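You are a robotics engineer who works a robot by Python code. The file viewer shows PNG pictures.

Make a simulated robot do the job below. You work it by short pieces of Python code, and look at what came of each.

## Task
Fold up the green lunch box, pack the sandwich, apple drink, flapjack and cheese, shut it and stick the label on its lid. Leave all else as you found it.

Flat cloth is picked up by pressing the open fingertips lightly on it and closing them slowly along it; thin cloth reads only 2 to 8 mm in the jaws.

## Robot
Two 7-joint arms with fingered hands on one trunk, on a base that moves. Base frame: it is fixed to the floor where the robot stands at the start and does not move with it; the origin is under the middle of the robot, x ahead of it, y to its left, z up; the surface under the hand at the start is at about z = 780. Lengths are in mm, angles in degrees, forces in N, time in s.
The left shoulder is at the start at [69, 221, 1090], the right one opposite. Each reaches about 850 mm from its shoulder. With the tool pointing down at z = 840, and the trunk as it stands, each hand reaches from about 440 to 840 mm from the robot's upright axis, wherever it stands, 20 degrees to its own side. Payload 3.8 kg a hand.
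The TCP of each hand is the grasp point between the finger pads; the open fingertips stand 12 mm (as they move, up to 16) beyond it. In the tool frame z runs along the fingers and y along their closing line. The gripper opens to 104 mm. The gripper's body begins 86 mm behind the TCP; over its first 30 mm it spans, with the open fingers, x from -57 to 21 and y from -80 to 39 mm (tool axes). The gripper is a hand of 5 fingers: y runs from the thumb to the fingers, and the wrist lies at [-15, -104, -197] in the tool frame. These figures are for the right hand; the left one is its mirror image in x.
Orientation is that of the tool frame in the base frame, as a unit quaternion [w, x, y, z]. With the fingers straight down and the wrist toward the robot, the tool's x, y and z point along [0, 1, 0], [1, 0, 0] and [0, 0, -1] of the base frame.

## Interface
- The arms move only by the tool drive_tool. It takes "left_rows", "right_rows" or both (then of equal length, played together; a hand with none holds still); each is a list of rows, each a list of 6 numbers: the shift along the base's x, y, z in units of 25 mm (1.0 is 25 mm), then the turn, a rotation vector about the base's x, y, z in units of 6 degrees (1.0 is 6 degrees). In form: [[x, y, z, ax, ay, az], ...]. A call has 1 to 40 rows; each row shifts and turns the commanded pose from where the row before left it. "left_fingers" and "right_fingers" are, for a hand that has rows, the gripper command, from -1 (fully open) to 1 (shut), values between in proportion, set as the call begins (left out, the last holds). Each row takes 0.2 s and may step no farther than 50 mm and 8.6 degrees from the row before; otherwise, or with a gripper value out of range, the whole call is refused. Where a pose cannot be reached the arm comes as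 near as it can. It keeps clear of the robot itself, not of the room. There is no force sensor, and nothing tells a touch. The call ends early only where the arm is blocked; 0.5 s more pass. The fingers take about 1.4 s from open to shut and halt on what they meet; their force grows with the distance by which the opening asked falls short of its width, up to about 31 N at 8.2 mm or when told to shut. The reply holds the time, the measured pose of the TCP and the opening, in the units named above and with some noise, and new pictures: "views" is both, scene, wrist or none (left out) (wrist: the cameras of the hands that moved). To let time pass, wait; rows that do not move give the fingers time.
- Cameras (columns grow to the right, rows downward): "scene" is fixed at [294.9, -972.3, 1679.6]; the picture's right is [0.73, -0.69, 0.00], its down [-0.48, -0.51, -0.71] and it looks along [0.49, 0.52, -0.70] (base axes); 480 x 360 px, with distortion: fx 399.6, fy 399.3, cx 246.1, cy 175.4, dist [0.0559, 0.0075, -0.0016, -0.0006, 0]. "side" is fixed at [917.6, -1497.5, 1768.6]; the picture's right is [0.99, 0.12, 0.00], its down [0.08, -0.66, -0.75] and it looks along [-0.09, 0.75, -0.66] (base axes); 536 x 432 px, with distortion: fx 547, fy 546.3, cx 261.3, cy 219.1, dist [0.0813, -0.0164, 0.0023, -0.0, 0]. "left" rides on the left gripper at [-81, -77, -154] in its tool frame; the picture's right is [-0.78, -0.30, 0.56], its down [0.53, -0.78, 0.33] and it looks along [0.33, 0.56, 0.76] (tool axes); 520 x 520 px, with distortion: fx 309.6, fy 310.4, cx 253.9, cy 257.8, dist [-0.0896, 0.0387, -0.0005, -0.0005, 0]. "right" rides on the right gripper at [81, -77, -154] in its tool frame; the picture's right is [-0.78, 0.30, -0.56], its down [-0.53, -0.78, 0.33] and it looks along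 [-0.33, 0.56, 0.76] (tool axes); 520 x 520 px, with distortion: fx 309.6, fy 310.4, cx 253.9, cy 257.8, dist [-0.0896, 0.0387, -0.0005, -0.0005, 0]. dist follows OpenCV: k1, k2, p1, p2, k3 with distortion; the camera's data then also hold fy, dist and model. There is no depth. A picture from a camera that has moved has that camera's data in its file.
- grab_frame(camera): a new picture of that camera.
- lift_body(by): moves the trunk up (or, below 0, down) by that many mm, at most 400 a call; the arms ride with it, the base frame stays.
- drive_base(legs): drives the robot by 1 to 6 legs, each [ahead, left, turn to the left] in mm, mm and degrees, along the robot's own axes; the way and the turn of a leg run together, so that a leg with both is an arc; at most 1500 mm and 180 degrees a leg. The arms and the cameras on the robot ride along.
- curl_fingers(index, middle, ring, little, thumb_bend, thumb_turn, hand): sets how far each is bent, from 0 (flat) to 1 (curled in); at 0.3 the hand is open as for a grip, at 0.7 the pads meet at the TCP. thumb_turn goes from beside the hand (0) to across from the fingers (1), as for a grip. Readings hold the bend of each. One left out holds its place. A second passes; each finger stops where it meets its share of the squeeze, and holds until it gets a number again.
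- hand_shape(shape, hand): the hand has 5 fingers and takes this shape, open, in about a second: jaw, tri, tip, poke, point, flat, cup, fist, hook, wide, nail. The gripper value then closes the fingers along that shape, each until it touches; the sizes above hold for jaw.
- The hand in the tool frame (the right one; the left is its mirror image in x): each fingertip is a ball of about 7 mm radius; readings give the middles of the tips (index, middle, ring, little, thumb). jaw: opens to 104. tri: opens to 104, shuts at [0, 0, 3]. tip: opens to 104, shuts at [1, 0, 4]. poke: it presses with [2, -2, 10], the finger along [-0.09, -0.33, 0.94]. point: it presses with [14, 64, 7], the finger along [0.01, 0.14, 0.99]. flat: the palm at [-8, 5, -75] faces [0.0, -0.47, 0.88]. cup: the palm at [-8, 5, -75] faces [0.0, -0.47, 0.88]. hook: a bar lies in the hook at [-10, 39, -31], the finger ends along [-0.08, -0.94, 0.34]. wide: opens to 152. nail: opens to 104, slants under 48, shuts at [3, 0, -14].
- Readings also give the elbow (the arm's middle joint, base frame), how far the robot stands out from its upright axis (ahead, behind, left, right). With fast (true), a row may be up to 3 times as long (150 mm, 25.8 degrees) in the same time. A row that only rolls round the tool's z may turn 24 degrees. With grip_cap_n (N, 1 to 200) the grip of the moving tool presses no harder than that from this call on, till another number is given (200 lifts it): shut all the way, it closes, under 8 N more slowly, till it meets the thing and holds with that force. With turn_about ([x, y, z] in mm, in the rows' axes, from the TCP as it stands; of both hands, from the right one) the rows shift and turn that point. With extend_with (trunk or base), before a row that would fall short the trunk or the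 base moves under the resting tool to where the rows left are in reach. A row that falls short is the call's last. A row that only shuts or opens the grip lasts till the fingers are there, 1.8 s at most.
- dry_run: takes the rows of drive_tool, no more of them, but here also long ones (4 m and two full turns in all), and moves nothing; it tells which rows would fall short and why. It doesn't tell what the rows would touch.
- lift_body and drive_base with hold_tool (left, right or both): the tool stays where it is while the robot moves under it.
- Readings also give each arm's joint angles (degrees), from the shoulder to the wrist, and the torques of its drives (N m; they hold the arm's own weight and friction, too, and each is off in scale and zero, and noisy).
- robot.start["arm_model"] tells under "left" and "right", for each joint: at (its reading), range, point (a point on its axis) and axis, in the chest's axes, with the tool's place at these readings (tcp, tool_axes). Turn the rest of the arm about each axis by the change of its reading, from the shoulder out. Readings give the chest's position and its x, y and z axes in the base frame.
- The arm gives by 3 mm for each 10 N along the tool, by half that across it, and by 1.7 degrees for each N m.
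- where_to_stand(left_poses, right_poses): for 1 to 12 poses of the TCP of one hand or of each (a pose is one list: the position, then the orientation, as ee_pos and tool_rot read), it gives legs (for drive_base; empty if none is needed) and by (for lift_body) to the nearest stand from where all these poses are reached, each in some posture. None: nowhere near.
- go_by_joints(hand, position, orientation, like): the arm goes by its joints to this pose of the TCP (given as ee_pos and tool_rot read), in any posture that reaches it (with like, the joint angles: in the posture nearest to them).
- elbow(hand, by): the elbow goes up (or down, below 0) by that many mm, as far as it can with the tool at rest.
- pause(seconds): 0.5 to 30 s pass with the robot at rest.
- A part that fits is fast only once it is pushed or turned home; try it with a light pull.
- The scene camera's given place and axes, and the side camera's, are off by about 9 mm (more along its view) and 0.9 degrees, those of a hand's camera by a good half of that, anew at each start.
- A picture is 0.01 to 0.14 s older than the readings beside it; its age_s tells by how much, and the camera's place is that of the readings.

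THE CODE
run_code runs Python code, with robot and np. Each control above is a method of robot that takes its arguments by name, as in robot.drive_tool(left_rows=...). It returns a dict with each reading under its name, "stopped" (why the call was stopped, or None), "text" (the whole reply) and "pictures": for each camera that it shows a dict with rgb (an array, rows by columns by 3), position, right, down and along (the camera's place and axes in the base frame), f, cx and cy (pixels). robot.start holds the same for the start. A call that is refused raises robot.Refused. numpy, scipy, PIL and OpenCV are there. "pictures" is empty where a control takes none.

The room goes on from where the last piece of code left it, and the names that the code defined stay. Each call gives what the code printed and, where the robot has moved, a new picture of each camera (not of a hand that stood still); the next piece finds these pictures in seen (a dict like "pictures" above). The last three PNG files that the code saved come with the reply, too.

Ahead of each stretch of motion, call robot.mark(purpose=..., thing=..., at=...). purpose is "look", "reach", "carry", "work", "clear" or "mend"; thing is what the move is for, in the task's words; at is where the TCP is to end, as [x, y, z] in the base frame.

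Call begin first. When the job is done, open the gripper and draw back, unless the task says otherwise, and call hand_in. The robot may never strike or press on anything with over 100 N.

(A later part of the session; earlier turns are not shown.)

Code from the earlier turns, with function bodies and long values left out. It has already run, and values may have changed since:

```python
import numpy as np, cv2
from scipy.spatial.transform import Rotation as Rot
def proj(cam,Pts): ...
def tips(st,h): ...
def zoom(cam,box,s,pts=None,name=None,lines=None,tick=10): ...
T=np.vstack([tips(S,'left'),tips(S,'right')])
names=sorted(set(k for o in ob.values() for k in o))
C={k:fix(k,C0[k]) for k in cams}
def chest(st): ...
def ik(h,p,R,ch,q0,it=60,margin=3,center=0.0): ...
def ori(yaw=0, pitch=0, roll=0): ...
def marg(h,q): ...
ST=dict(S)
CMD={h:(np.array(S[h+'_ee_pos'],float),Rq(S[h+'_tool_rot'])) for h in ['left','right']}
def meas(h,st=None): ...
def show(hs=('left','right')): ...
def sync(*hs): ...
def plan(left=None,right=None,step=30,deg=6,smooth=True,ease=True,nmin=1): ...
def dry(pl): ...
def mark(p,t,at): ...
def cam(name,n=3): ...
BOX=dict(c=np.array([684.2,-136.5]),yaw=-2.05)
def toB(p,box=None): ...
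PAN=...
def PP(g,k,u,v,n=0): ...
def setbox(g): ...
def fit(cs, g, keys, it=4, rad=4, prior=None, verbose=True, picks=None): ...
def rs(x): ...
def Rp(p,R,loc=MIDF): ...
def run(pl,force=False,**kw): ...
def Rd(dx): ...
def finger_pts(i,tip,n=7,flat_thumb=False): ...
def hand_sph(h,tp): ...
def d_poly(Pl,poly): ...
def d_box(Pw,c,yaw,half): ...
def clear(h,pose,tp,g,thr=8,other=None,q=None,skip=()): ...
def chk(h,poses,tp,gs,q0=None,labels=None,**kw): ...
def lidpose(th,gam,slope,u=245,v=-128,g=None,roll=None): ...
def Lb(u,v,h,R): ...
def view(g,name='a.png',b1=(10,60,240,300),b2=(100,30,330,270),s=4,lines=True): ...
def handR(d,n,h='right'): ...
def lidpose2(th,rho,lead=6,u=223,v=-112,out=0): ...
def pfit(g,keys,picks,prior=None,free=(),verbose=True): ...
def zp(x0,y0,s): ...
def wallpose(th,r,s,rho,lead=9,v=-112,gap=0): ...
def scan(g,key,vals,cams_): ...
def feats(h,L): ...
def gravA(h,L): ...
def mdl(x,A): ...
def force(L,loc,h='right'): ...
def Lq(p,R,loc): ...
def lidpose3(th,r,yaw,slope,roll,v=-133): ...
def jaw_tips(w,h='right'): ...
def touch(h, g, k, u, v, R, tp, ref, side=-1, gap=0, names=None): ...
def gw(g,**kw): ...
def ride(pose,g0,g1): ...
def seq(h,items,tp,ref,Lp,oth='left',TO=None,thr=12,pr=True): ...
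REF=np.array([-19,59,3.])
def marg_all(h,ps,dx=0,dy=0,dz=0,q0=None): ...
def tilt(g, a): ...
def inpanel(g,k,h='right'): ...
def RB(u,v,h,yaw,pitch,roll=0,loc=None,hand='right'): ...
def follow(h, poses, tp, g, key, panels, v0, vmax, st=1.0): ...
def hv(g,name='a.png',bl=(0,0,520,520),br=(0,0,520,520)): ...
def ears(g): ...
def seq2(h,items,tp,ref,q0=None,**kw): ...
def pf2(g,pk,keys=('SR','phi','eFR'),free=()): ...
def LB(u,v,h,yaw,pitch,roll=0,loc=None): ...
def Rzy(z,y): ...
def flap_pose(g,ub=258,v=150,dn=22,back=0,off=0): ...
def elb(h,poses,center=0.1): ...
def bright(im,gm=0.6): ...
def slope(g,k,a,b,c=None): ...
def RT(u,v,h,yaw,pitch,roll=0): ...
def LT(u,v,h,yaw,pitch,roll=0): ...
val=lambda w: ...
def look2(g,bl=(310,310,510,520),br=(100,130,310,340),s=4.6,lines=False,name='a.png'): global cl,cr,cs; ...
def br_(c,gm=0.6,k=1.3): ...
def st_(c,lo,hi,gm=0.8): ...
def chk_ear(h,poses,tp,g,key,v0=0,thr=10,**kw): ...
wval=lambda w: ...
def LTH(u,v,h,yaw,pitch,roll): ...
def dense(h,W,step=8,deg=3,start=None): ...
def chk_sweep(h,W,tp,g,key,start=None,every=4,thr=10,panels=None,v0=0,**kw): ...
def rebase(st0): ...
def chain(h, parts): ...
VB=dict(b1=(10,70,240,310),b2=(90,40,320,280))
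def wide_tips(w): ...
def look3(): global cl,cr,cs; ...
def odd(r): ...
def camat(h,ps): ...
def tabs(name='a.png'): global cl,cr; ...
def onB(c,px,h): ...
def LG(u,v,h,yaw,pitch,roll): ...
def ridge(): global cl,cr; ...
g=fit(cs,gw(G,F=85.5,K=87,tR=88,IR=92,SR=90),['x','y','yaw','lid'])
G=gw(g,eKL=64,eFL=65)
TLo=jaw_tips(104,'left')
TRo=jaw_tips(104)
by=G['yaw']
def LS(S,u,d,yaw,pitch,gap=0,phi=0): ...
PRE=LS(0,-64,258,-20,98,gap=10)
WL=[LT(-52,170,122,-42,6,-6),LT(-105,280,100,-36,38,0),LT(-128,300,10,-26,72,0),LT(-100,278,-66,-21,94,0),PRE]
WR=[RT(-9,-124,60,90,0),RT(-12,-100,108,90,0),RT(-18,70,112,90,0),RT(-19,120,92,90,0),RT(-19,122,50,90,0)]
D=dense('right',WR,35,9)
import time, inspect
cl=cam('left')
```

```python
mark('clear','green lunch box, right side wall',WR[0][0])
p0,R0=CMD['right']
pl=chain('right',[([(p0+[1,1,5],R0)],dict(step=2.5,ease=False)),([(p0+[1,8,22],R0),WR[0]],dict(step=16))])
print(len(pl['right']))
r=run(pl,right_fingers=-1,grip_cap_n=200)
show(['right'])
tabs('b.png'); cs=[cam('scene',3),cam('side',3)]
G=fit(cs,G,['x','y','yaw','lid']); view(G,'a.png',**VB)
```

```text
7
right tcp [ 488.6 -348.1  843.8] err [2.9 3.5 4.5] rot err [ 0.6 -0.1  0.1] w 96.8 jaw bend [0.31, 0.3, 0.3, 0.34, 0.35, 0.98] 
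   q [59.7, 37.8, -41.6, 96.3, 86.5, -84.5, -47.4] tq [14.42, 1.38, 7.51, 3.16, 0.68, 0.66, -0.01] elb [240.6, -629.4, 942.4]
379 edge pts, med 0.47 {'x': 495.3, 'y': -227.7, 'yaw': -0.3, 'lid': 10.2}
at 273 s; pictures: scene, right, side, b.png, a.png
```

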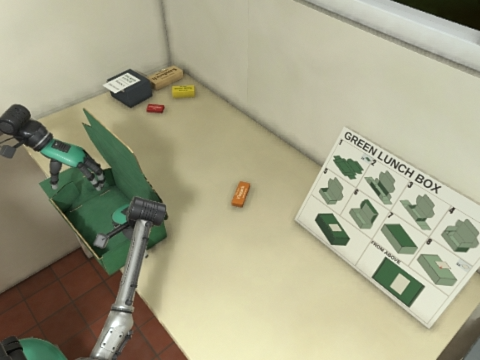

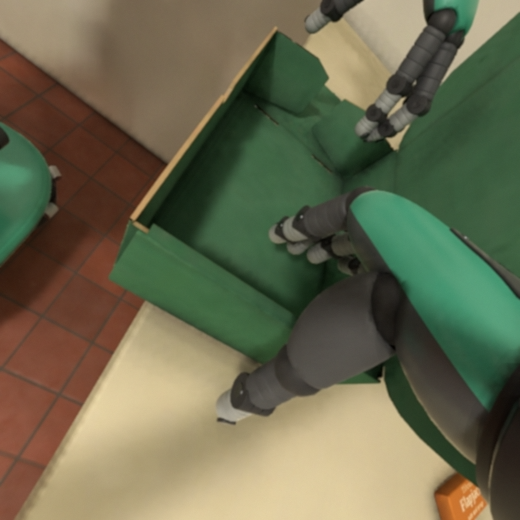

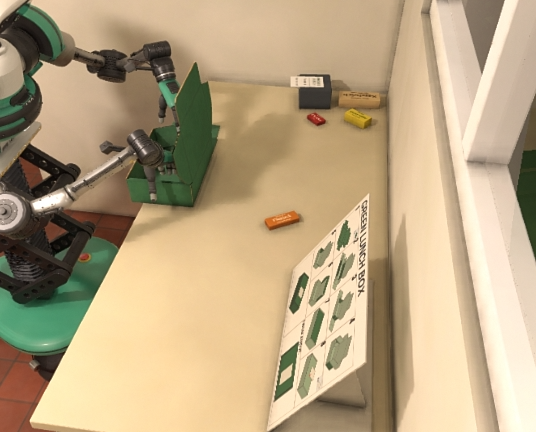

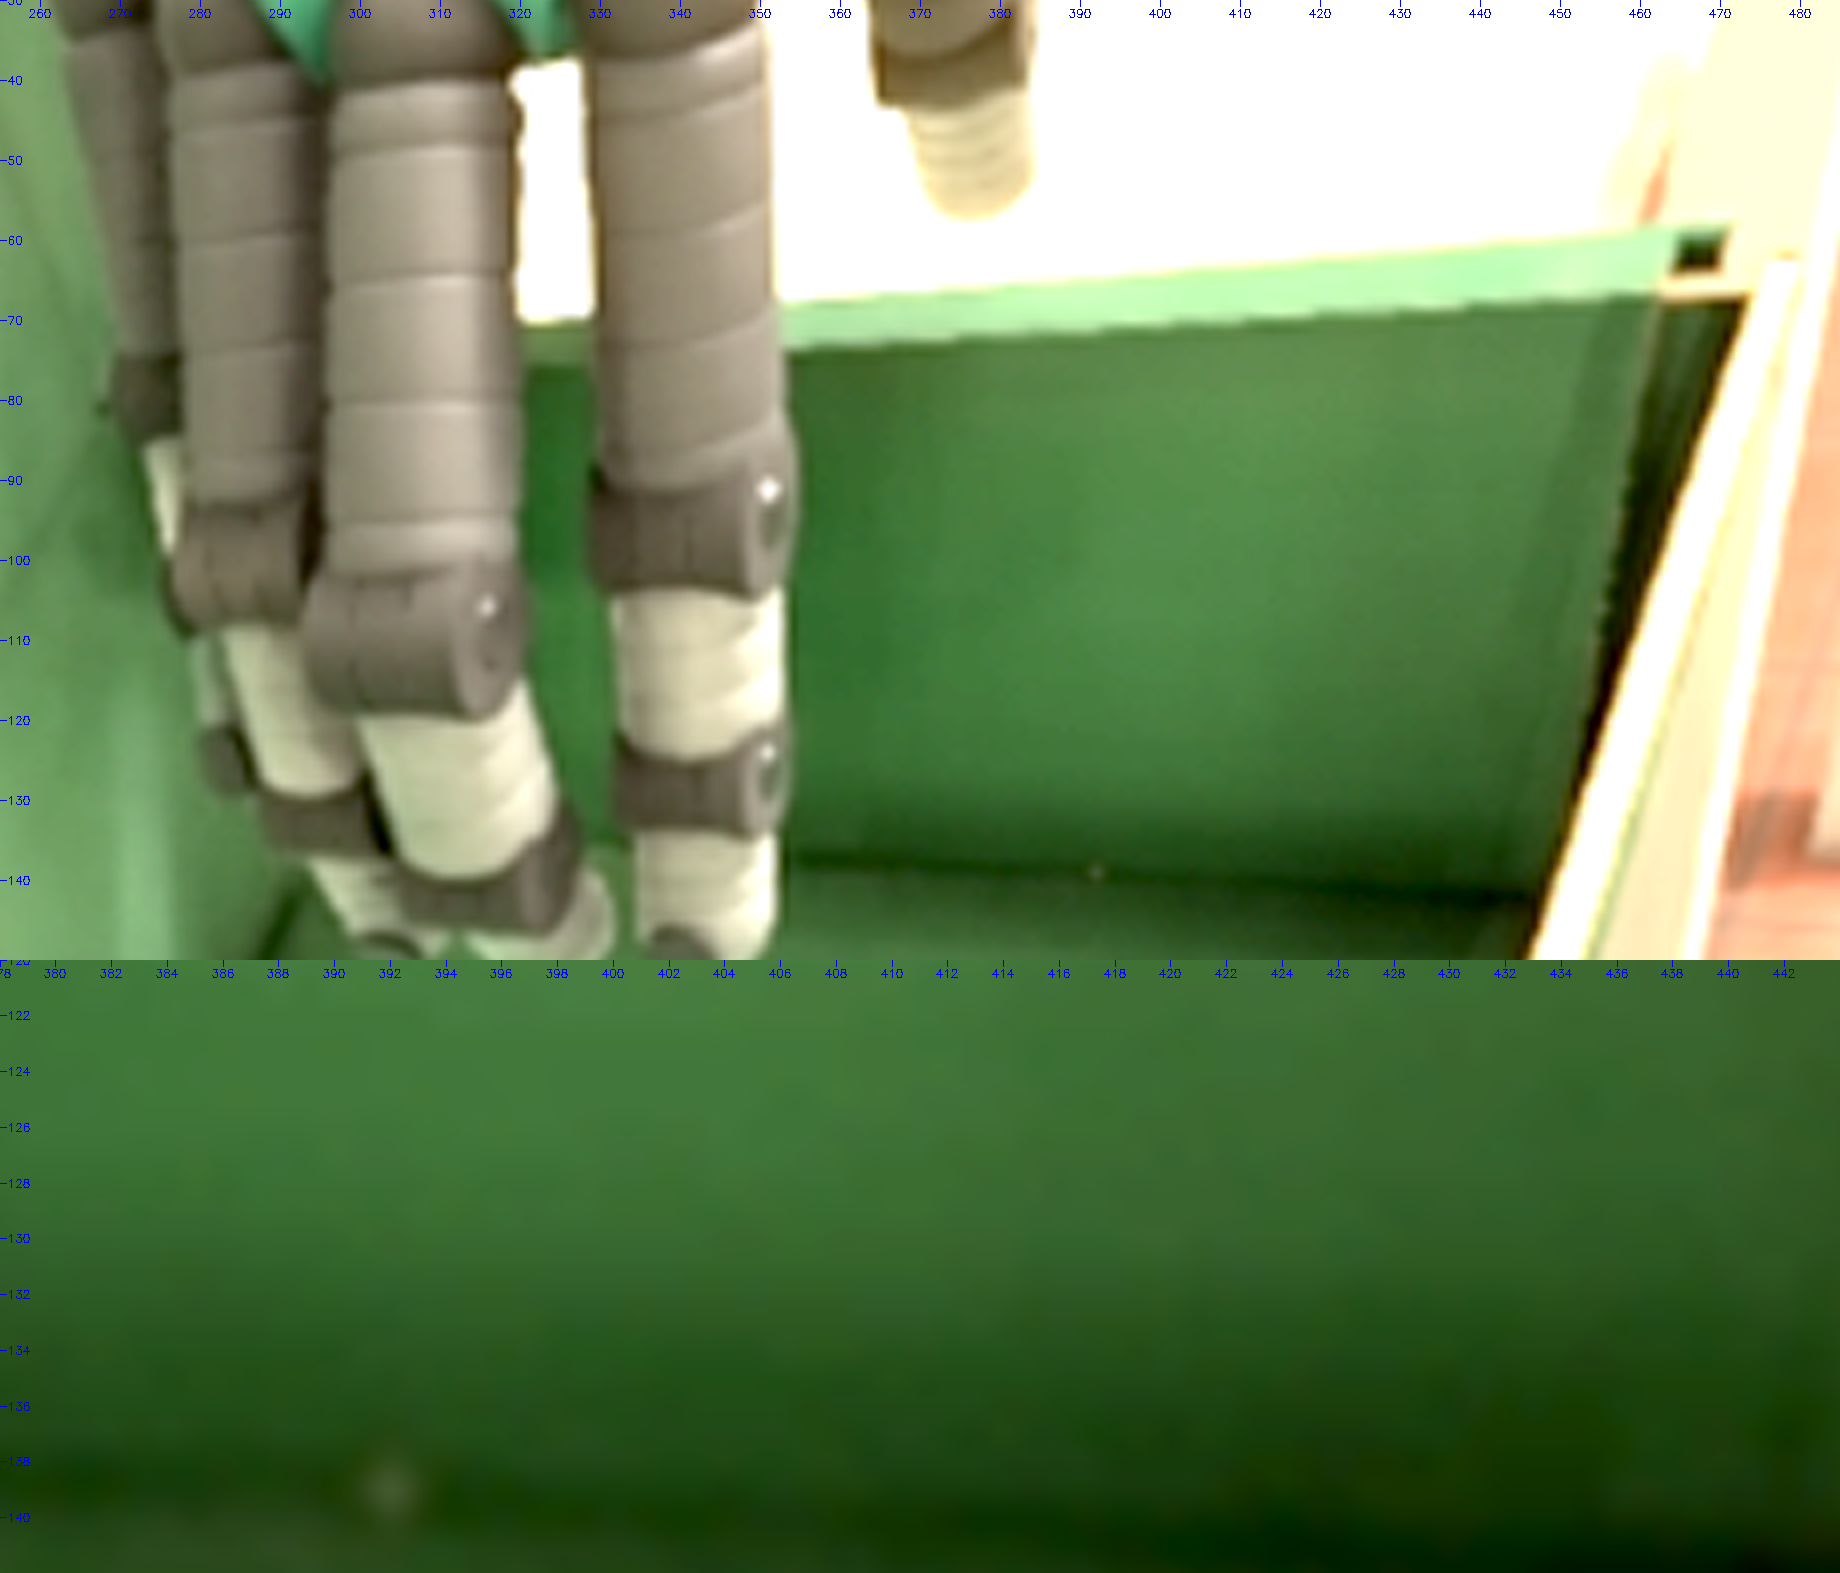

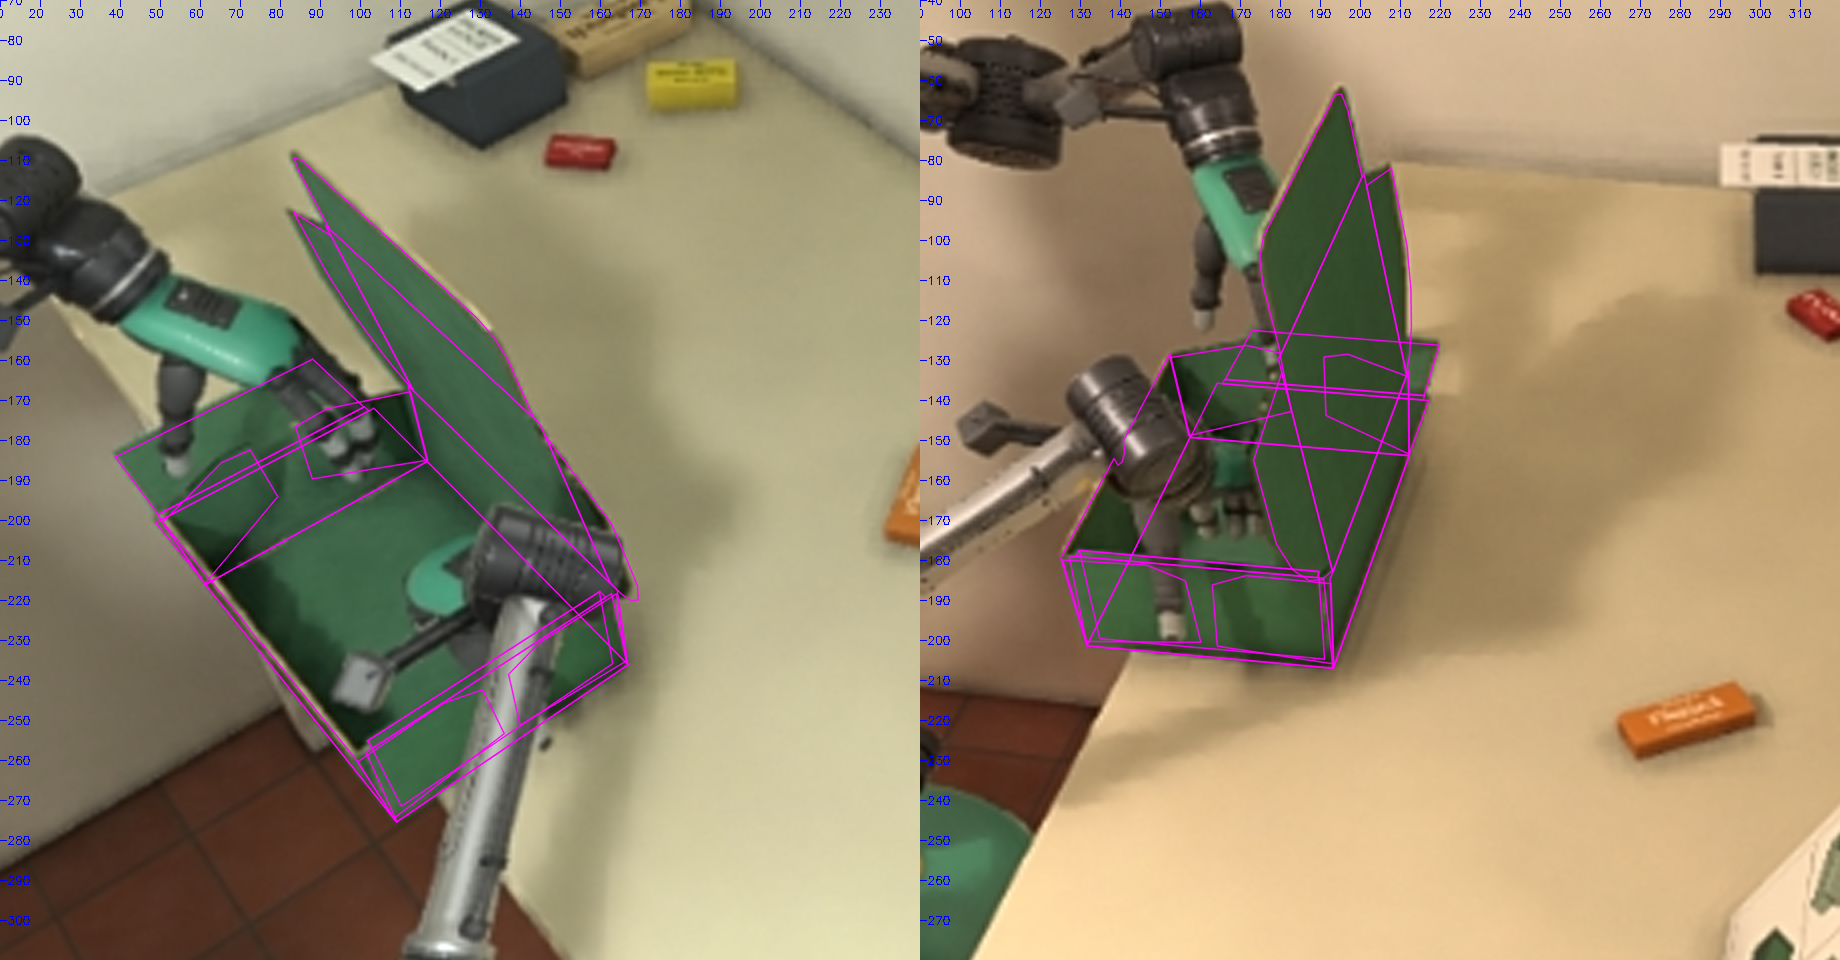

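```python
setbox(G)
print('F right',force(ST,[0,0,0],'right')[0])
p,R=meas('right'); CMD['right']=(p+[0,0,0.5],R)
WR=[RT(-12,-100,108,90,0),RT(-18,70,112,90,0),RT(-19,120,92,90,0),RT(-19,122,50,90,0)]
pl=plan(left=WL,right=WR,step=28,deg=6)
print(len(pl['left']))
q=None
ql=np.array(ST['left_joint angles'],float); qr=np.array(ST['right_joint angles'],float)
for i,(a,b) in enumerate(zip(pl['left'],pl['right'])):
    ql,ep,er,_=ik('left',a[0],a[1],chest(ST),ql,margin=1,center=0.1); qr,ep2,er2,_=ik('right',b[0],b[1],chest(ST),qr,margin=1,center=0.1)
    print(i,np.round(toB(a[0])),np.round(toB(b[0])),'L:',clear('left',a,wide_tips(104) if i<3 else TLo,G,q=ql,thr=14,other=('right',b,TRo)),'| R:',clear('right',b,TRo,G,q=qr,thr=14))
dry(pl)
```

```text
F right [ 0.4  0.5 -0.7]
26
0 [-30. 115. 108.] [  -6. -120.   67.] L:  | R: 
1 [-38. 136. 115.] [  -6. -120.   71.] L:  | R: 
2 [-45. 155. 121.] [  -6. -120.   75.] L:  | R: dR/flange:10
3 [-53. 174. 122.] [  -7. -120.   79.] L:  | R: dR/flange:6
4 [-61. 193. 121.] [  -7. -119.   83.] L:  | R: dR/flange:1
5 [-70. 212. 119.] [  -7. -118.   86.] L:  | R: dR/flange:-3
6 [-78. 231. 116.] [  -8. -117.   89.] L:  | R: lid/flange:9 dR/flange:-6
7 [-86. 249. 113.] [  -8. -116.   92.] L:  | R: lid/flange:2 tuck/flange:7 dR/flange:-9
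8 [-94. 263. 109.] [  -8. -115.   95.] L:  | R: lid/flange:-5 tuck/flange:-0 dR/flange:-11
9 [-100.  275.  104.] [  -9. -113.   98.] L:  | R: lid/flange:-10 tuck/flange:-10 dR/flange:-12 SR/th8:13 tR/th8:13
10 [-105.  281.   99.] [  -9. -112.  100.] L:  | R: lid/flange:-15 tuck/flange:-20 dR/flange:-13 SR/th8:11 tR/th8:11
11 [-109.  285.   92.] [ -10. -110.  102.] L:  | R: lid/flange:-17 tuck/flange:-30 dR/flange:-13 SR/th8:11 tR/th8:11 IR/th8:12
12 [-114.  289.   82.] [ -10. -108.  104.] L:  | R: lid/flange:-15 tuck/flange:-37 dR/flange:-9 SR/th8:14 tR/th8:13 IR/th8:13
13 [-118.  293.   71.] [ -11. -105.  106.] L:  | R: lid/flange:-14 tuck/flange:-37 dR/flange:-3
14 [-121.  296.   57.] [ -11. -103.  107.] L:  | R: lid/flange:-13 tuck/flange:-37 dR/flange:5
15 [-124.  298.   43.] [ -12. -100.  108.] L:  | R: lid/flange:-11 tuck/flange:-35 dR/flange:13
16 [-126.  300.   28.] [-13. -88. 109.] L:  | R: lid/flange:-10 tuck/flange:-34
17 [-127.  300.   14.] [-14. -65. 110.] L:  | R: lid/flange:-9 tuck/flange:-34
18 [-126.  300.   -1.] [-15. -33. 111.] L:  | R: lid/flange:-8 tuck/flange:-32
19 [-122.  297.  -19.] [-16.   3. 111.] L:  | R: lid/flange:-6 tuck/flange:-31
20 [-116.  292.  -37.] [-17.  38. 112.] L:  | R: lid/flange:-5 tuck/flange:-30
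21 [-108.  286.  -54.] [-18.  69. 112.] L: IL/mid8:11 | R: lid/flange:-5 tuck/flange:-30
22 [-100.  279.  -66.] [-19. 100. 106.] L: IL/mid8:9 | R: lid/flange:-10 tuck/flange:-28 dL/flange:-2
23 [-88. 267. -73.] [-19. 120.  92.] L: IL/ring8:7 | R: F/mid8:10 lid/flange:-16 tuck/cam:-25 eFL/mid8:6 dL/flange:-10
24 [-73. 249. -79.] [-19. 122.  67.] L: IL/mid7:9 | R: F/mid7:1 lid/cam:-22 tuck/forearm:-23 eFL/mid7:-5 dL/flange:-23
25 [-65. 239. -81.] [-19. 122.  50.] L: IL/mid7:11 table/ring8:9 | R: F/mid6:-1 lid/wrist:-27 tuck/wrist:-22 eFL/mid6:-7 dL/wrist:-29
dry: right hand would fall short: row 22, 23, 24 (row 22: joint 2, 6 at its end (1 is at the shoulder); short by 7.0 mm and 0.0 degrees; the last pose is in reach with the trunk moved by -150.0 mm; with extend_with the robot looks for a place from which the rows are in reach)
left fingertips at the last pose, as now bent (base frame): [[424.0, 6.0, 756.0], [431.0, 22.0, 758.0], [434.0, 39.0, 758.0], [422.0, 59.0, 751.0], [440.0, 7.0, 640.0]]
right fingertips at the last pose, as now bent (base frame): [[420.0, -115.0, 825.0], [417.0, -98.0, 824.0], [416.0, -81.0, 828.0], [422.0, -67.0, 845.0], [537.0, -106.0, 826.0]]
at 273 s; pictures: scene, side
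```

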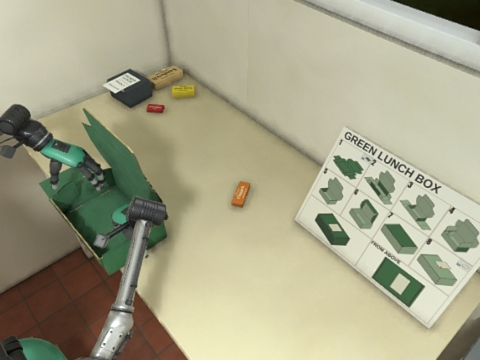

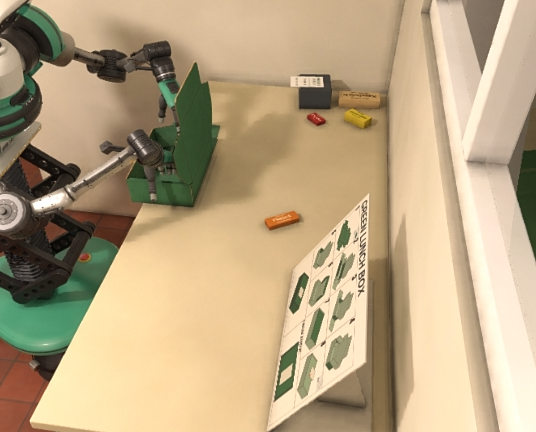

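```python
print(R0)
import types
# which globals do my helpers rely on?
used=set()
for k,v in list(globals().items()):
    if isinstance(v,types.FunctionType):
        def names(co):
            s=set(co.co_names)
            for c in co.co_consts:
                if isinstance(c,types.CodeType): s|=names(c)
            return s
        for n_ in names(v.__code__):
            if n_ in globals() and not isinstance(globals()[n_],(types.FunctionType,types.ModuleType,type)): used.add(n_)
print(sorted(used))
```

```text
[[-1. -0.  0.]
 [-0.  1.  0.]
 [-0.  0. -1.]]
['AMn', 'BOX', 'C', 'CH0', 'CMD', 'CX', 'FD', 'FLEN', 'FN', 'G', 'GR', 'IDXF', 'LOG', 'MCP', 'OBJ', 'PAN', 'POKE', 'R0', 'REF', 'S', 'ST', 'T', 'TJAW', 'TL', 'TLo', 'TW', 'UB', 'XGs', 'Z0', 'ZT', 'by', 'cams', 'cl', 'cr', 'cs', 'ct', 'data', 'gz', 'known2', 'robot', 'sc', 'sg', 't0', 'th', 'views']
at 273 s; pictures: none, as the robot has not moved
```

```python
R0=np.array([[0,1,0],[1,0,0],[0,0,-1.]]).T
RESERVED=['AMn','BOX','C','CH0','CMD','CX','FD','FLEN','FN','G','GR','IDXF','LOG','MCP','OBJ','PAN','POKE','R0','REF','ST','T','TJAW','TL','TLo','TW','UB','XGs','Z0','ZT','by','cams','sg']
print(R0, by, T if np.size(T)<10 else 'T', type(C))
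print(np.degrees(Rot.from_matrix(RT(0,0,0,90,0)[1]@CMD['right'][1].T).as_rotvec()))
by=BOX['yaw']
def both(pl,tl,tr,g,thr=14,pos=True):
    ql=np.array(ST['left_joint angles'],float); qr=np.array(ST['right_joint angles'],float)
    n=len(next(iter(pl.values())))
    for i in range(n):
        a=pl['left'][i] if 'left' in pl else CMD['left']; b=pl['right'][i] if 'right' in pl else CMD['right']
        gi=g[i] if isinstance(g,list) else g
        ql,ep,er,_=ik('left',a[0],a[1],chest(ST),ql,margin=1,center=0.1); qr,ep2,er2,_=ik('right',b[0],b[1],chest(ST),qr,margin=1,center=0.1)
        print(i,np.round(toB(a[0])) if pos else '',np.round(toB(b[0])) if pos else '','L m%d(j%d):'%marg('left',ql),clear('left',a,tl,gi,q=ql,thr=thr,other=('right',b,tr)),'| R m%d(j%d):'%marg('right',qr),clear('right',b,tr,gi,q=qr,thr=thr))
WR=[RT(-12,-100,108,90,0),RT(-18,70,112,90,0),RT(-19,120,92,90,0),RT(-19,122,50,90,0)]
pl=plan(left=WL,right=WR,step=28,deg=6)
both(pl,TLo,TRo,G)
dry(pl); print(TLo, ST['left_bend'])
```

```text
[[ 0.  1.  0.]
 [ 1.  0.  0.]
 [ 0.  0. -1.]] -0.3952550184600557 T <class 'dict'>
[-0.6  0.1  0. ]
0 [-31. 117. 109.] [  -7. -118.   74.] L m24(j4):  | R m32(j6): 
1 [-41. 143. 118.] [  -9. -112.   92.] L m21(j4):  | R m33(j6): 
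2 [-50. 167. 122.] [ -11. -105.  105.] L m18(j4):  | R m33(j6): 
3 [-60. 190. 121.] [-12. -96. 108.] L m14(j4):  | R m35(j6): 
4 [-71. 215. 119.] [-13. -85. 109.] L m12(j4):  | R m36(j6): 
5 [-81. 238. 115.] [-14. -72. 110.] L m10(j4):  | R m37(j6): 
6 [-91. 258. 110.] [-15. -57. 110.] L m10(j4):  | R m39(j6): 
7 [-99. 273. 105.] [-15. -40. 111.] L m11(j4):  | R m40(j6): 
8 [-106.  282.   98.] [-16. -23. 111.] L m12(j4):  | R m41(j6): 
9 [-111.  287.   89.] [-16.  -5. 111.] L m14(j4):  | R m41(j6): 
10 [-116.  292.   75.] [-17.  13. 112.] L m17(j4):  | R m42(j6): 
11 [-121.  295.   59.] [-17.  31. 112.] L m21(j4):  | R m43(j6): 
12 [-125.  298.   41.] [-17.  48. 112.] L m21(j2):  | R m43(j6): 
13 [-127.  300.   23.] [-18.  64. 112.] L m18(j2):  | R m42(j2): 
14 [-127.  300.    5.] [-18.  80. 111.] L m16(j2):  | R m40(j2): 
15 [-123.  297.  -17.] [-19.  99. 106.] L m14(j2):  | R m37(j2): 
16 [-115.  291.  -40.] [-19. 114.  99.] L m14(j2):  | R m34(j2): 
17 [-105.  283.  -59.] [-19. 120.  90.] L m13(j2): IL/mid8:9 | R m33(j2): 
18 [-93. 272. -71.] [-19. 121.  77.] L m13(j2): IL/ring8:7 | R m33(j2): eFL/idx8:11 eKL/ring8:13
19 [-75. 251. -78.] [-19. 122.  60.] L m13(j2): IL/mid7:9 | R m33(j2): eFL/idx8:9 eKL/ring8:9
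20 [-65. 239. -81.] [-19. 122.  50.] L m12(j2): IL/mid7:11 table/ring8:9 | R m33(j2): eFL/idx8:10 eKL/lit8:8
dry: every row is in reach
left fingertips at the last pose, as now bent (base frame): [[424.0, 6.0, 756.0], [431.0, 22.0, 758.0], [434.0, 39.0, 758.0], [422.0, 59.0, 751.0], [441.0, 7.0, 640.0]]
right fingertips at the last pose, as now bent (base frame): [[471.0, -50.0, 825.0], [488.0, -48.0, 824.0], [505.0, -47.0, 828.0], [519.0, -53.0, 845.0], [476.0, -167.0, 826.0]]
[[ -5.7  58.1   3.1]
 [ 10.5  58.9   4.1]
 [ 27.3  59.3   1.1]
 [ 43.   57.  -18.9]
 [ -0.4 -59.    1.6]] [0.31, 0.3, 0.3, 0.32, 0.34, 0.97]
at 273 s; pictures: scene, side
```

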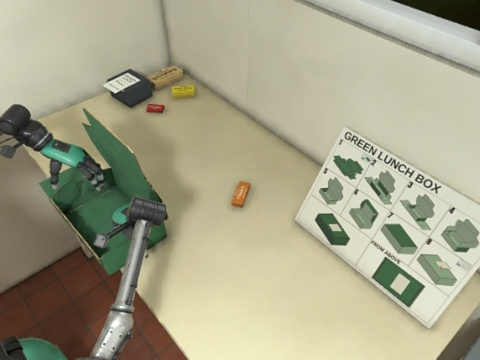

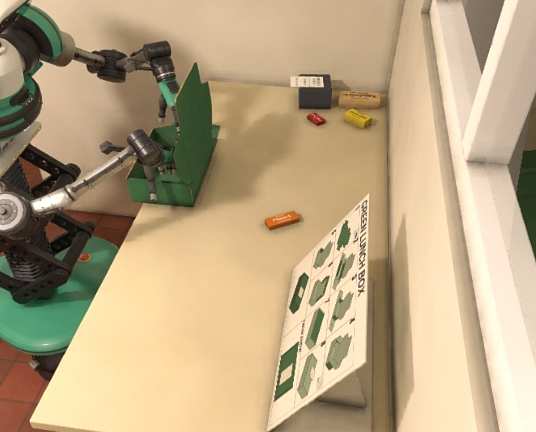

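```python
mark('reach','green lunch box, left side wall and ears',WL[-1][0])
r=run(pl)
show()
cs=[cam('scene',3),cam('side',3)]; cl=cam('left'); cr=cam('right')
G=fit(cs,G,['x','y','yaw','lid']); view(G,'a.png',**VB); hv(G,'b.png')
print('F',force(ST,[0,59,3],'left')[0],force(ST,[0,0,0],'right')[0])
```

```text
left tcp [432.5  10.1 699.4] err [ 0.8 -1.   0.6] rot err [ 0.2 -0.   0.3] w 98.8 wide bend [0.31, 0.3, 0.3, 0.31, 0.34, 0.97] 
   q [8.4, -1.7, 26.8, 55.1, 148.7, -93.8, -145.4] tq [4.71, 1.79, -0.33, 5.3, 0.41, -0.65, 0.03] elb [56.0, -17.9, 796.0]
right tcp [ 475.3 -105.1  826.4] err [-1.7  0.5 -2.9] rot err [-0.1  0.  -0. ] w 103.1 jaw bend [0.31, 0.3, 0.3, 0.34, 0.3, 0.97] 
   q [70.0, 5.5, -58.9, 78.9, 70.5, -74.6, -30.9] tq [16.62, -3.98, 7.1, 4.39, 0.36, 0.71, 0.06] elb [303.6, -471.6, 948.5]
399 edge pts, med 0.26 {'x': 495.2, 'y': -227.8, 'yaw': -0.5, 'lid': 10.2}
F [ 0.2  0.  -0.5] [-0.1 -0.2  0.2]
at 277 s; pictures: scene, right, left, side, a.png, b.png
```

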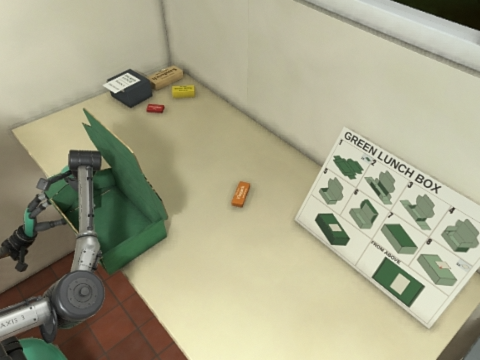

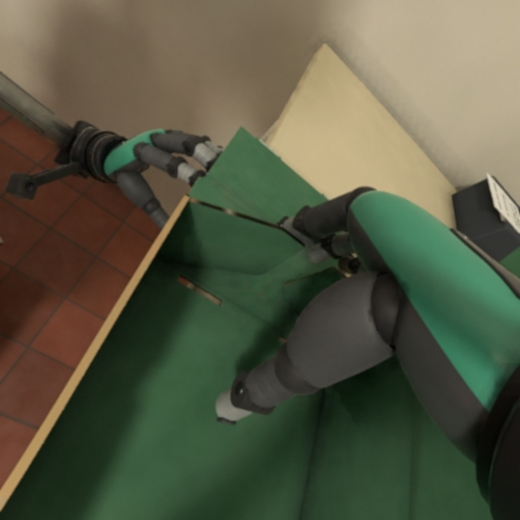

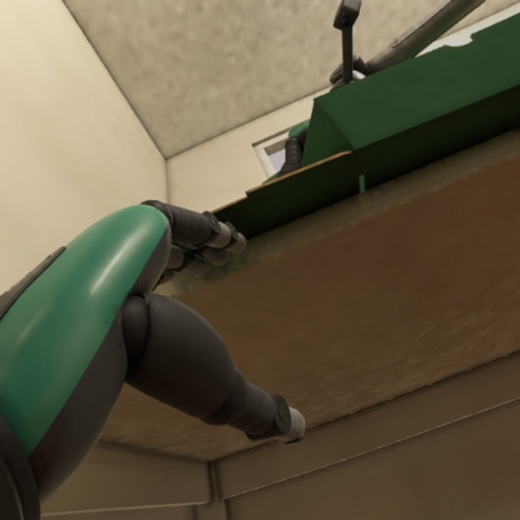

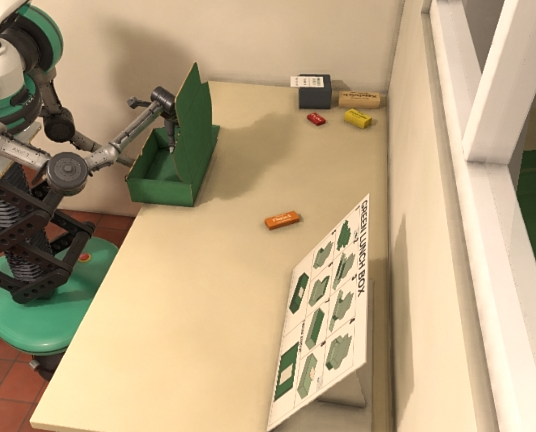

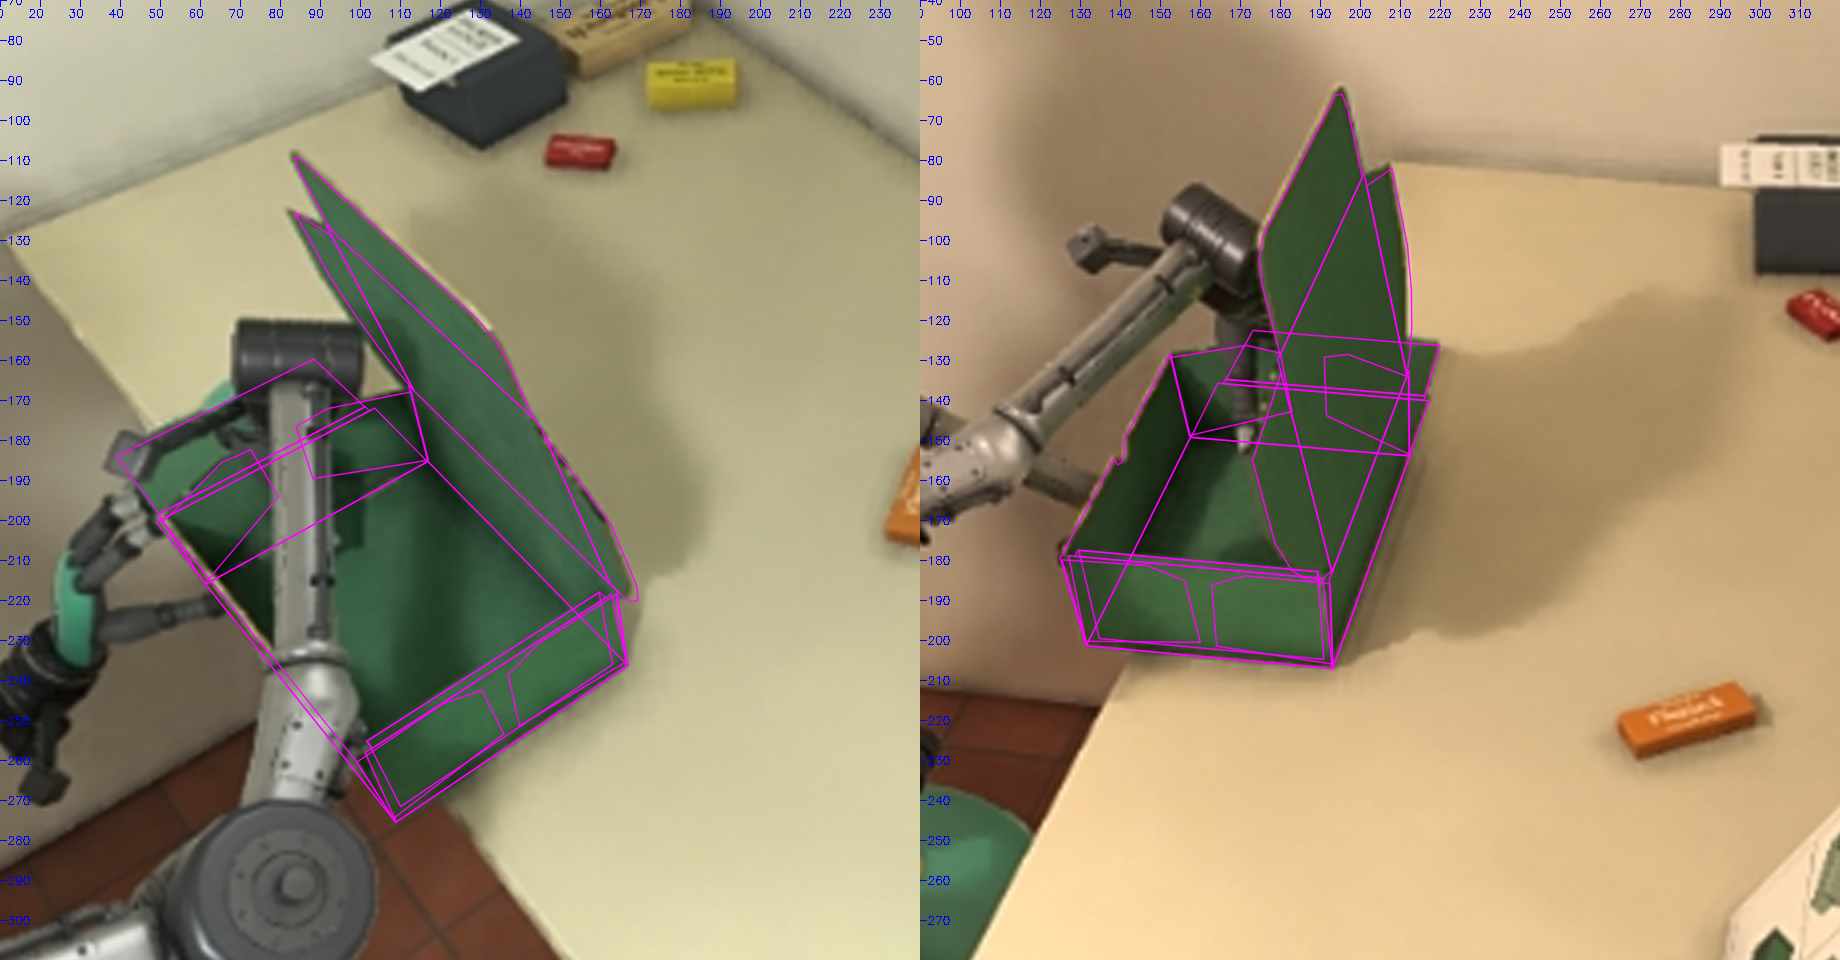

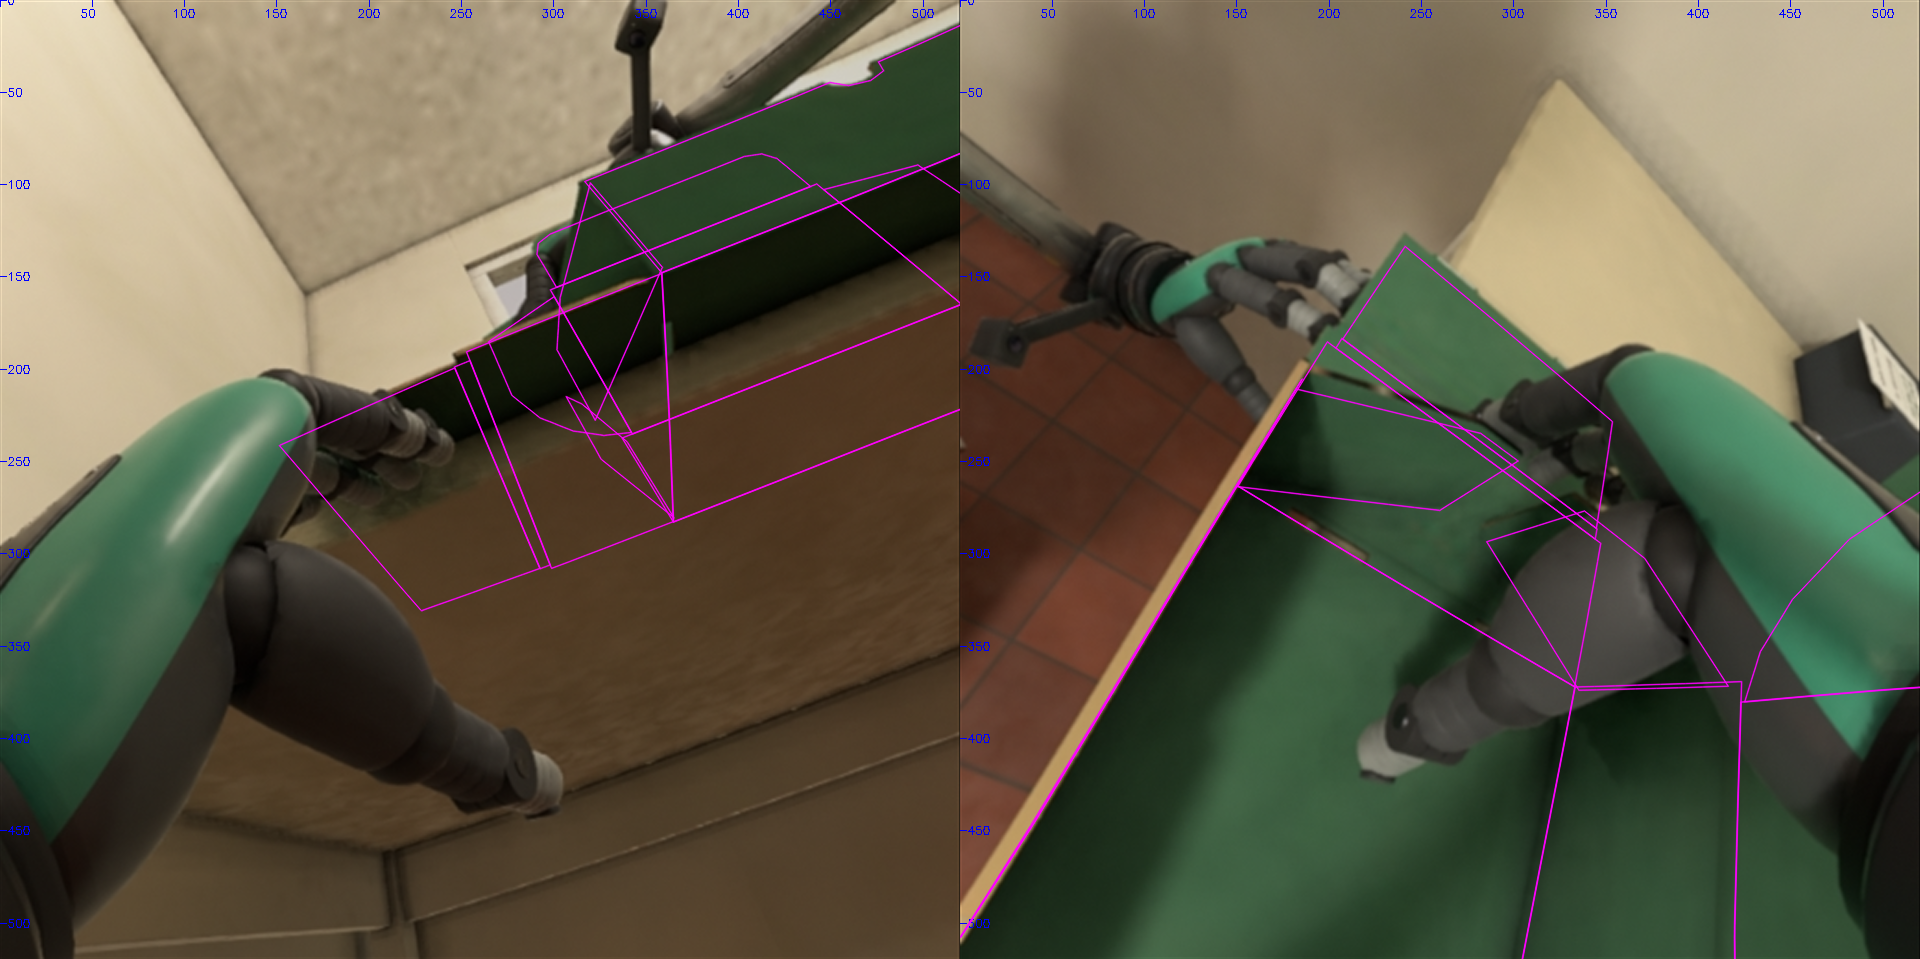

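```python
setbox(G); by=BOX['yaw']
print(PAN['eFL'][3],PAN['eKL'][3])
def mix(wf,wt,h='right'):
    t=jaw_tips(wf,h); t[4]=jaw_tips(wt,h)[4]; return t
THo=np.array([0,-60,2.])
for pit in (8,12,16):
  for vt in (58,):
    ps=RB(-18,vt,10,90,pit,loc=THo)
    print('pitch',pit,'tcp',np.round(toB(ps[0])))
    print(' open tips',np.round([toB(ps[0]+ps[1]@t) for t in TRo]).tolist()); print(' shut tips',np.round([toB(ps[0]+ps[1]@t) for t in mix(0,104)]).tolist())
    chk('right',[ps],TRo,G,thr=14)
    for S_ in (42,50,55,60,65):
        print('  S',S_,clear('right',ps,mix(0,104),gw(G,SL=S_,eFL=98,eKL=98),thr=10,skip=('B','base','table')), '| half open:',clear('right',ps,mix(45,104),gw(G,SL=S_,eFL=88,eKL=88),thr=10,skip=('B','base','table')))
```

```text
[(-90.5, 129), (-91.5, 211.5), (-145.2, 211.5), (-158, 187.5), (-161.5, 129)] [(90.5, 129), (91.5, 211.5), (145.8, 211.5), (158, 187.5), (161.5, 129)]
pitch 8 tcp [-18. 117.  20.]
 open tips [[-24.0, 175.0, 25.0], [-8.0, 176.0, 24.0], [9.0, 176.0, 27.0], [25.0, 171.0, 47.0], [-18.0, 59.0, 11.0]]
 shut tips [[-24.0, 125.0, 17.0], [-7.0, 125.0, 17.0], [9.0, 125.0, 21.0], [24.0, 125.0, 34.0], [-18.0, 59.0, 11.0]]
0 ok m33(j2) base/th8:-0 eFL/idx4:-7 eKL/lit6:-8 table/th8:3
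  S 42 eFL/idx8:-4 eKL/lit8:-3 SL/mid6:3 | half open: eFL/idx1:2 eKL/lit3:1 SL/mid8:-9
  S 50 eFL/idx8:-4 eKL/lit8:-3 SL/mid6:-2 | half open: eFL/idx1:2 eKL/lit3:1 SL/ring7:-9 tL/mid4:9
  S 55 eFL/idx8:-4 eKL/lit8:-3 SL/mid6:-4 | half open: eFL/idx1:2 eKL/lit3:1 SL/idx6:-9 tL/mid4:5
  S 60 eFL/idx8:-4 eKL/lit8:-3 SL/mid5:-8 tL/mid3:8 | half open: eFL/idx1:2 eKL/lit3:1 SL/mid4:-10 tL/mid3:1 IL/mid3:5
  S 65 eFL/idx8:-4 eKL/lit8:-3 SL/mid4:-10 tL/mid3:5 IL/mid2:8 | half open: eFL/idx1:2 eKL/lit3:1 SL/ring4:-9 tL/mid3:-4 IL/mid3:2
pitch 12 tcp [-18. 116.  24.]
 open tips [[-24.0, 174.0, 33.0], [-8.0, 175.0, 33.0], [9.0, 175.0, 36.0], [25.0, 168.0, 55.0], [-18.0, 59.0, 11.0]]
 shut tips [[-24.0, 124.0, 22.0], [-7.0, 124.0, 22.0], [9.0, 124.0, 26.0], [24.0, 124.0, 38.0], [-18.0, 59.0, 11.0]]
0 ok m34(j2) base/th8:-0 eFL/idx4:-6 eKL/lit6:-7 table/th8:3
  S 42 eFL/idx8:-5 eKL/lit8:-5 SL/mid7:8 | half open: eFL/idx2:3 eKL/lit4:1 SL/mid8:-4
  S 50 eFL/idx8:-5 eKL/lit8:-5 SL/mid6:3 | half open: eFL/idx2:3 eKL/lit4:1 SL/mid7:-8
  S 55 eFL/idx8:-5 eKL/lit8:-5 SL/mid6:0 | half open: eFL/idx2:3 eKL/lit4:1 SL/mid6:-9 tL/mid4:6
  S 60 eFL/idx8:-5 eKL/lit8:-5 SL/mid6:-3 | half open: eFL/idx2:3 eKL/lit4:1 SL/mid5:-9 tL/mid4:1 IL/mid4:7
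  S 65 eFL/idx8:-5 eKL/lit8:-5 SL/mid5:-7 tL/mid3:5 IL/mid3:10 | half open: eFL/idx2:3 eKL/lit4:1 SL/ring5:-9 tL/mid4:-1 IL/mid3:2
pitch 16 tcp [-18. 115.  28.]
 open tips [[-24.0, 172.0, 41.0], [-8.0, 173.0, 41.0], [9.0, 172.0, 44.0], [25.0, 165.0, 62.0], [-18.0, 59.0, 11.0]]
 shut tips [[-24.0, 123.0, 27.0], [-7.0, 123.0, 27.0], [9.0, 123.0, 31.0], [24.0, 121.0, 43.0], [-18.0, 59.0, 11.0]]
0 ok m35(j2) base/th8:0 eFL/idx5:-7 eKL/lit7:-7 table/th8:3
  S 42 eFL/idx8:-5 eKL/lit8:-7 | half open: eFL/idx3:3 eKL/lit5:-0 SL/mid8:2
  S 50 eFL/idx8:-5 eKL/lit8:-7 SL/mid6:9 | half open: eFL/idx3:3 eKL/lit5:-0 SL/mid8:-2
  S 55 eFL/idx8:-5 eKL/lit8:-7 SL/mid6:5 | half open: eFL/idx3:3 eKL/lit5:-0 SL/mid7:-6 tL/mid5:9
  S 60 eFL/idx8:-5 eKL/lit8:-7 SL/mid6:2 | half open: eFL/idx3:3 eKL/lit5:-0 SL/mid6:-8 tL/mid4:5 IL/mid4:8
  S 65 eFL/idx8:-5 eKL/lit8:-7 SL/mid5:-2 tL/mid3:9 | half open: eFL/idx3:3 eKL/lit5:-0 SL/mid5:-9 tL/mid4:-1 IL/mid4:3
at 277 s; pictures: none, as the robot has not moved
```

```python
sync('right')
W=[RB(-16,72,27,90,11,loc=THo),RB(-16,66,16,90,15,loc=THo),RB(-16,58,11,90,15,loc=THo)]
pl=chain('right',[(W,dict(step=10,deg=4)),([RB(-16,58,1,90,15,loc=THo)],dict(step=5,ease=False))])
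chk('right',pl['right'],TRo,G,thr=10)
mark('work','green lunch box, left ears (hold the floor, pull the ears in)',pl['right'][-1][0])
r=run(pl)
show(['right']); print('F',force(ST,THo,'right')[0]); print(np.round([toB(t) for t in np.array(ST['right_fingertips'])]) if 'right_fingertips' in ST else tips(ST,'right'))
cs=[cam('scene',3),cam('side',3)]; cl=cam('left'); cr=cam('right')
G=fit(cs,G,['x','y','yaw','lid']); hv(G,'b.png')
```

```text
0 ok m29(j2) 
1 ok m31(j2) 
2 ok m32(j2) 
3 ok m34(j2) eFL/idx5:8 eKL/lit7:7
4 ok m36(j2) base/th8:3 eFL/idx5:-2 eKL/lit7:-3 table/th8:6
5 ok m37(j2) base/th8:1 eFL/idx5:-6 eKL/lit7:-8 table/th8:4
6 ok m37(j2) base/th8:-4 eFL/idx5:-8 eKL/lit7:-8 table/th8:-1
7 ok m37(j2) base/th8:-9 eFL/idx5:-8 eKL/lit7:-8 table/th8:-6
right tcp [ 480.4 -112.7  805.7] err [ 0.2 -0.4  7.9] rot err [-0.4 -0.2  0.2] w 103.1 jaw bend [0.3, 0.3, 0.3, 0.31, 0.3, 0.98] 
   q [59.7, 10.9, -52.7, 82.2, 76.6, -64.6, -42.6] tq [10.06, 0.23, 2.48, 1.61, -0.59, -0.58, -0.05] elb [274.4, -498.9, 907.3]
F [ -0.9  -3.3 -12.7]
[[-492.  282. -776.]
 [-509.  284. -776.]
 [-525.  284. -779.]
 [-541.  279. -797.]
 [-497.  163. -779.]]
407 edge pts, med 0.28 {'x': 495.1, 'y': -227.8, 'yaw': -0.4, 'lid': 10.2}
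at 281 s; pictures: scene, right, side, b.png
```

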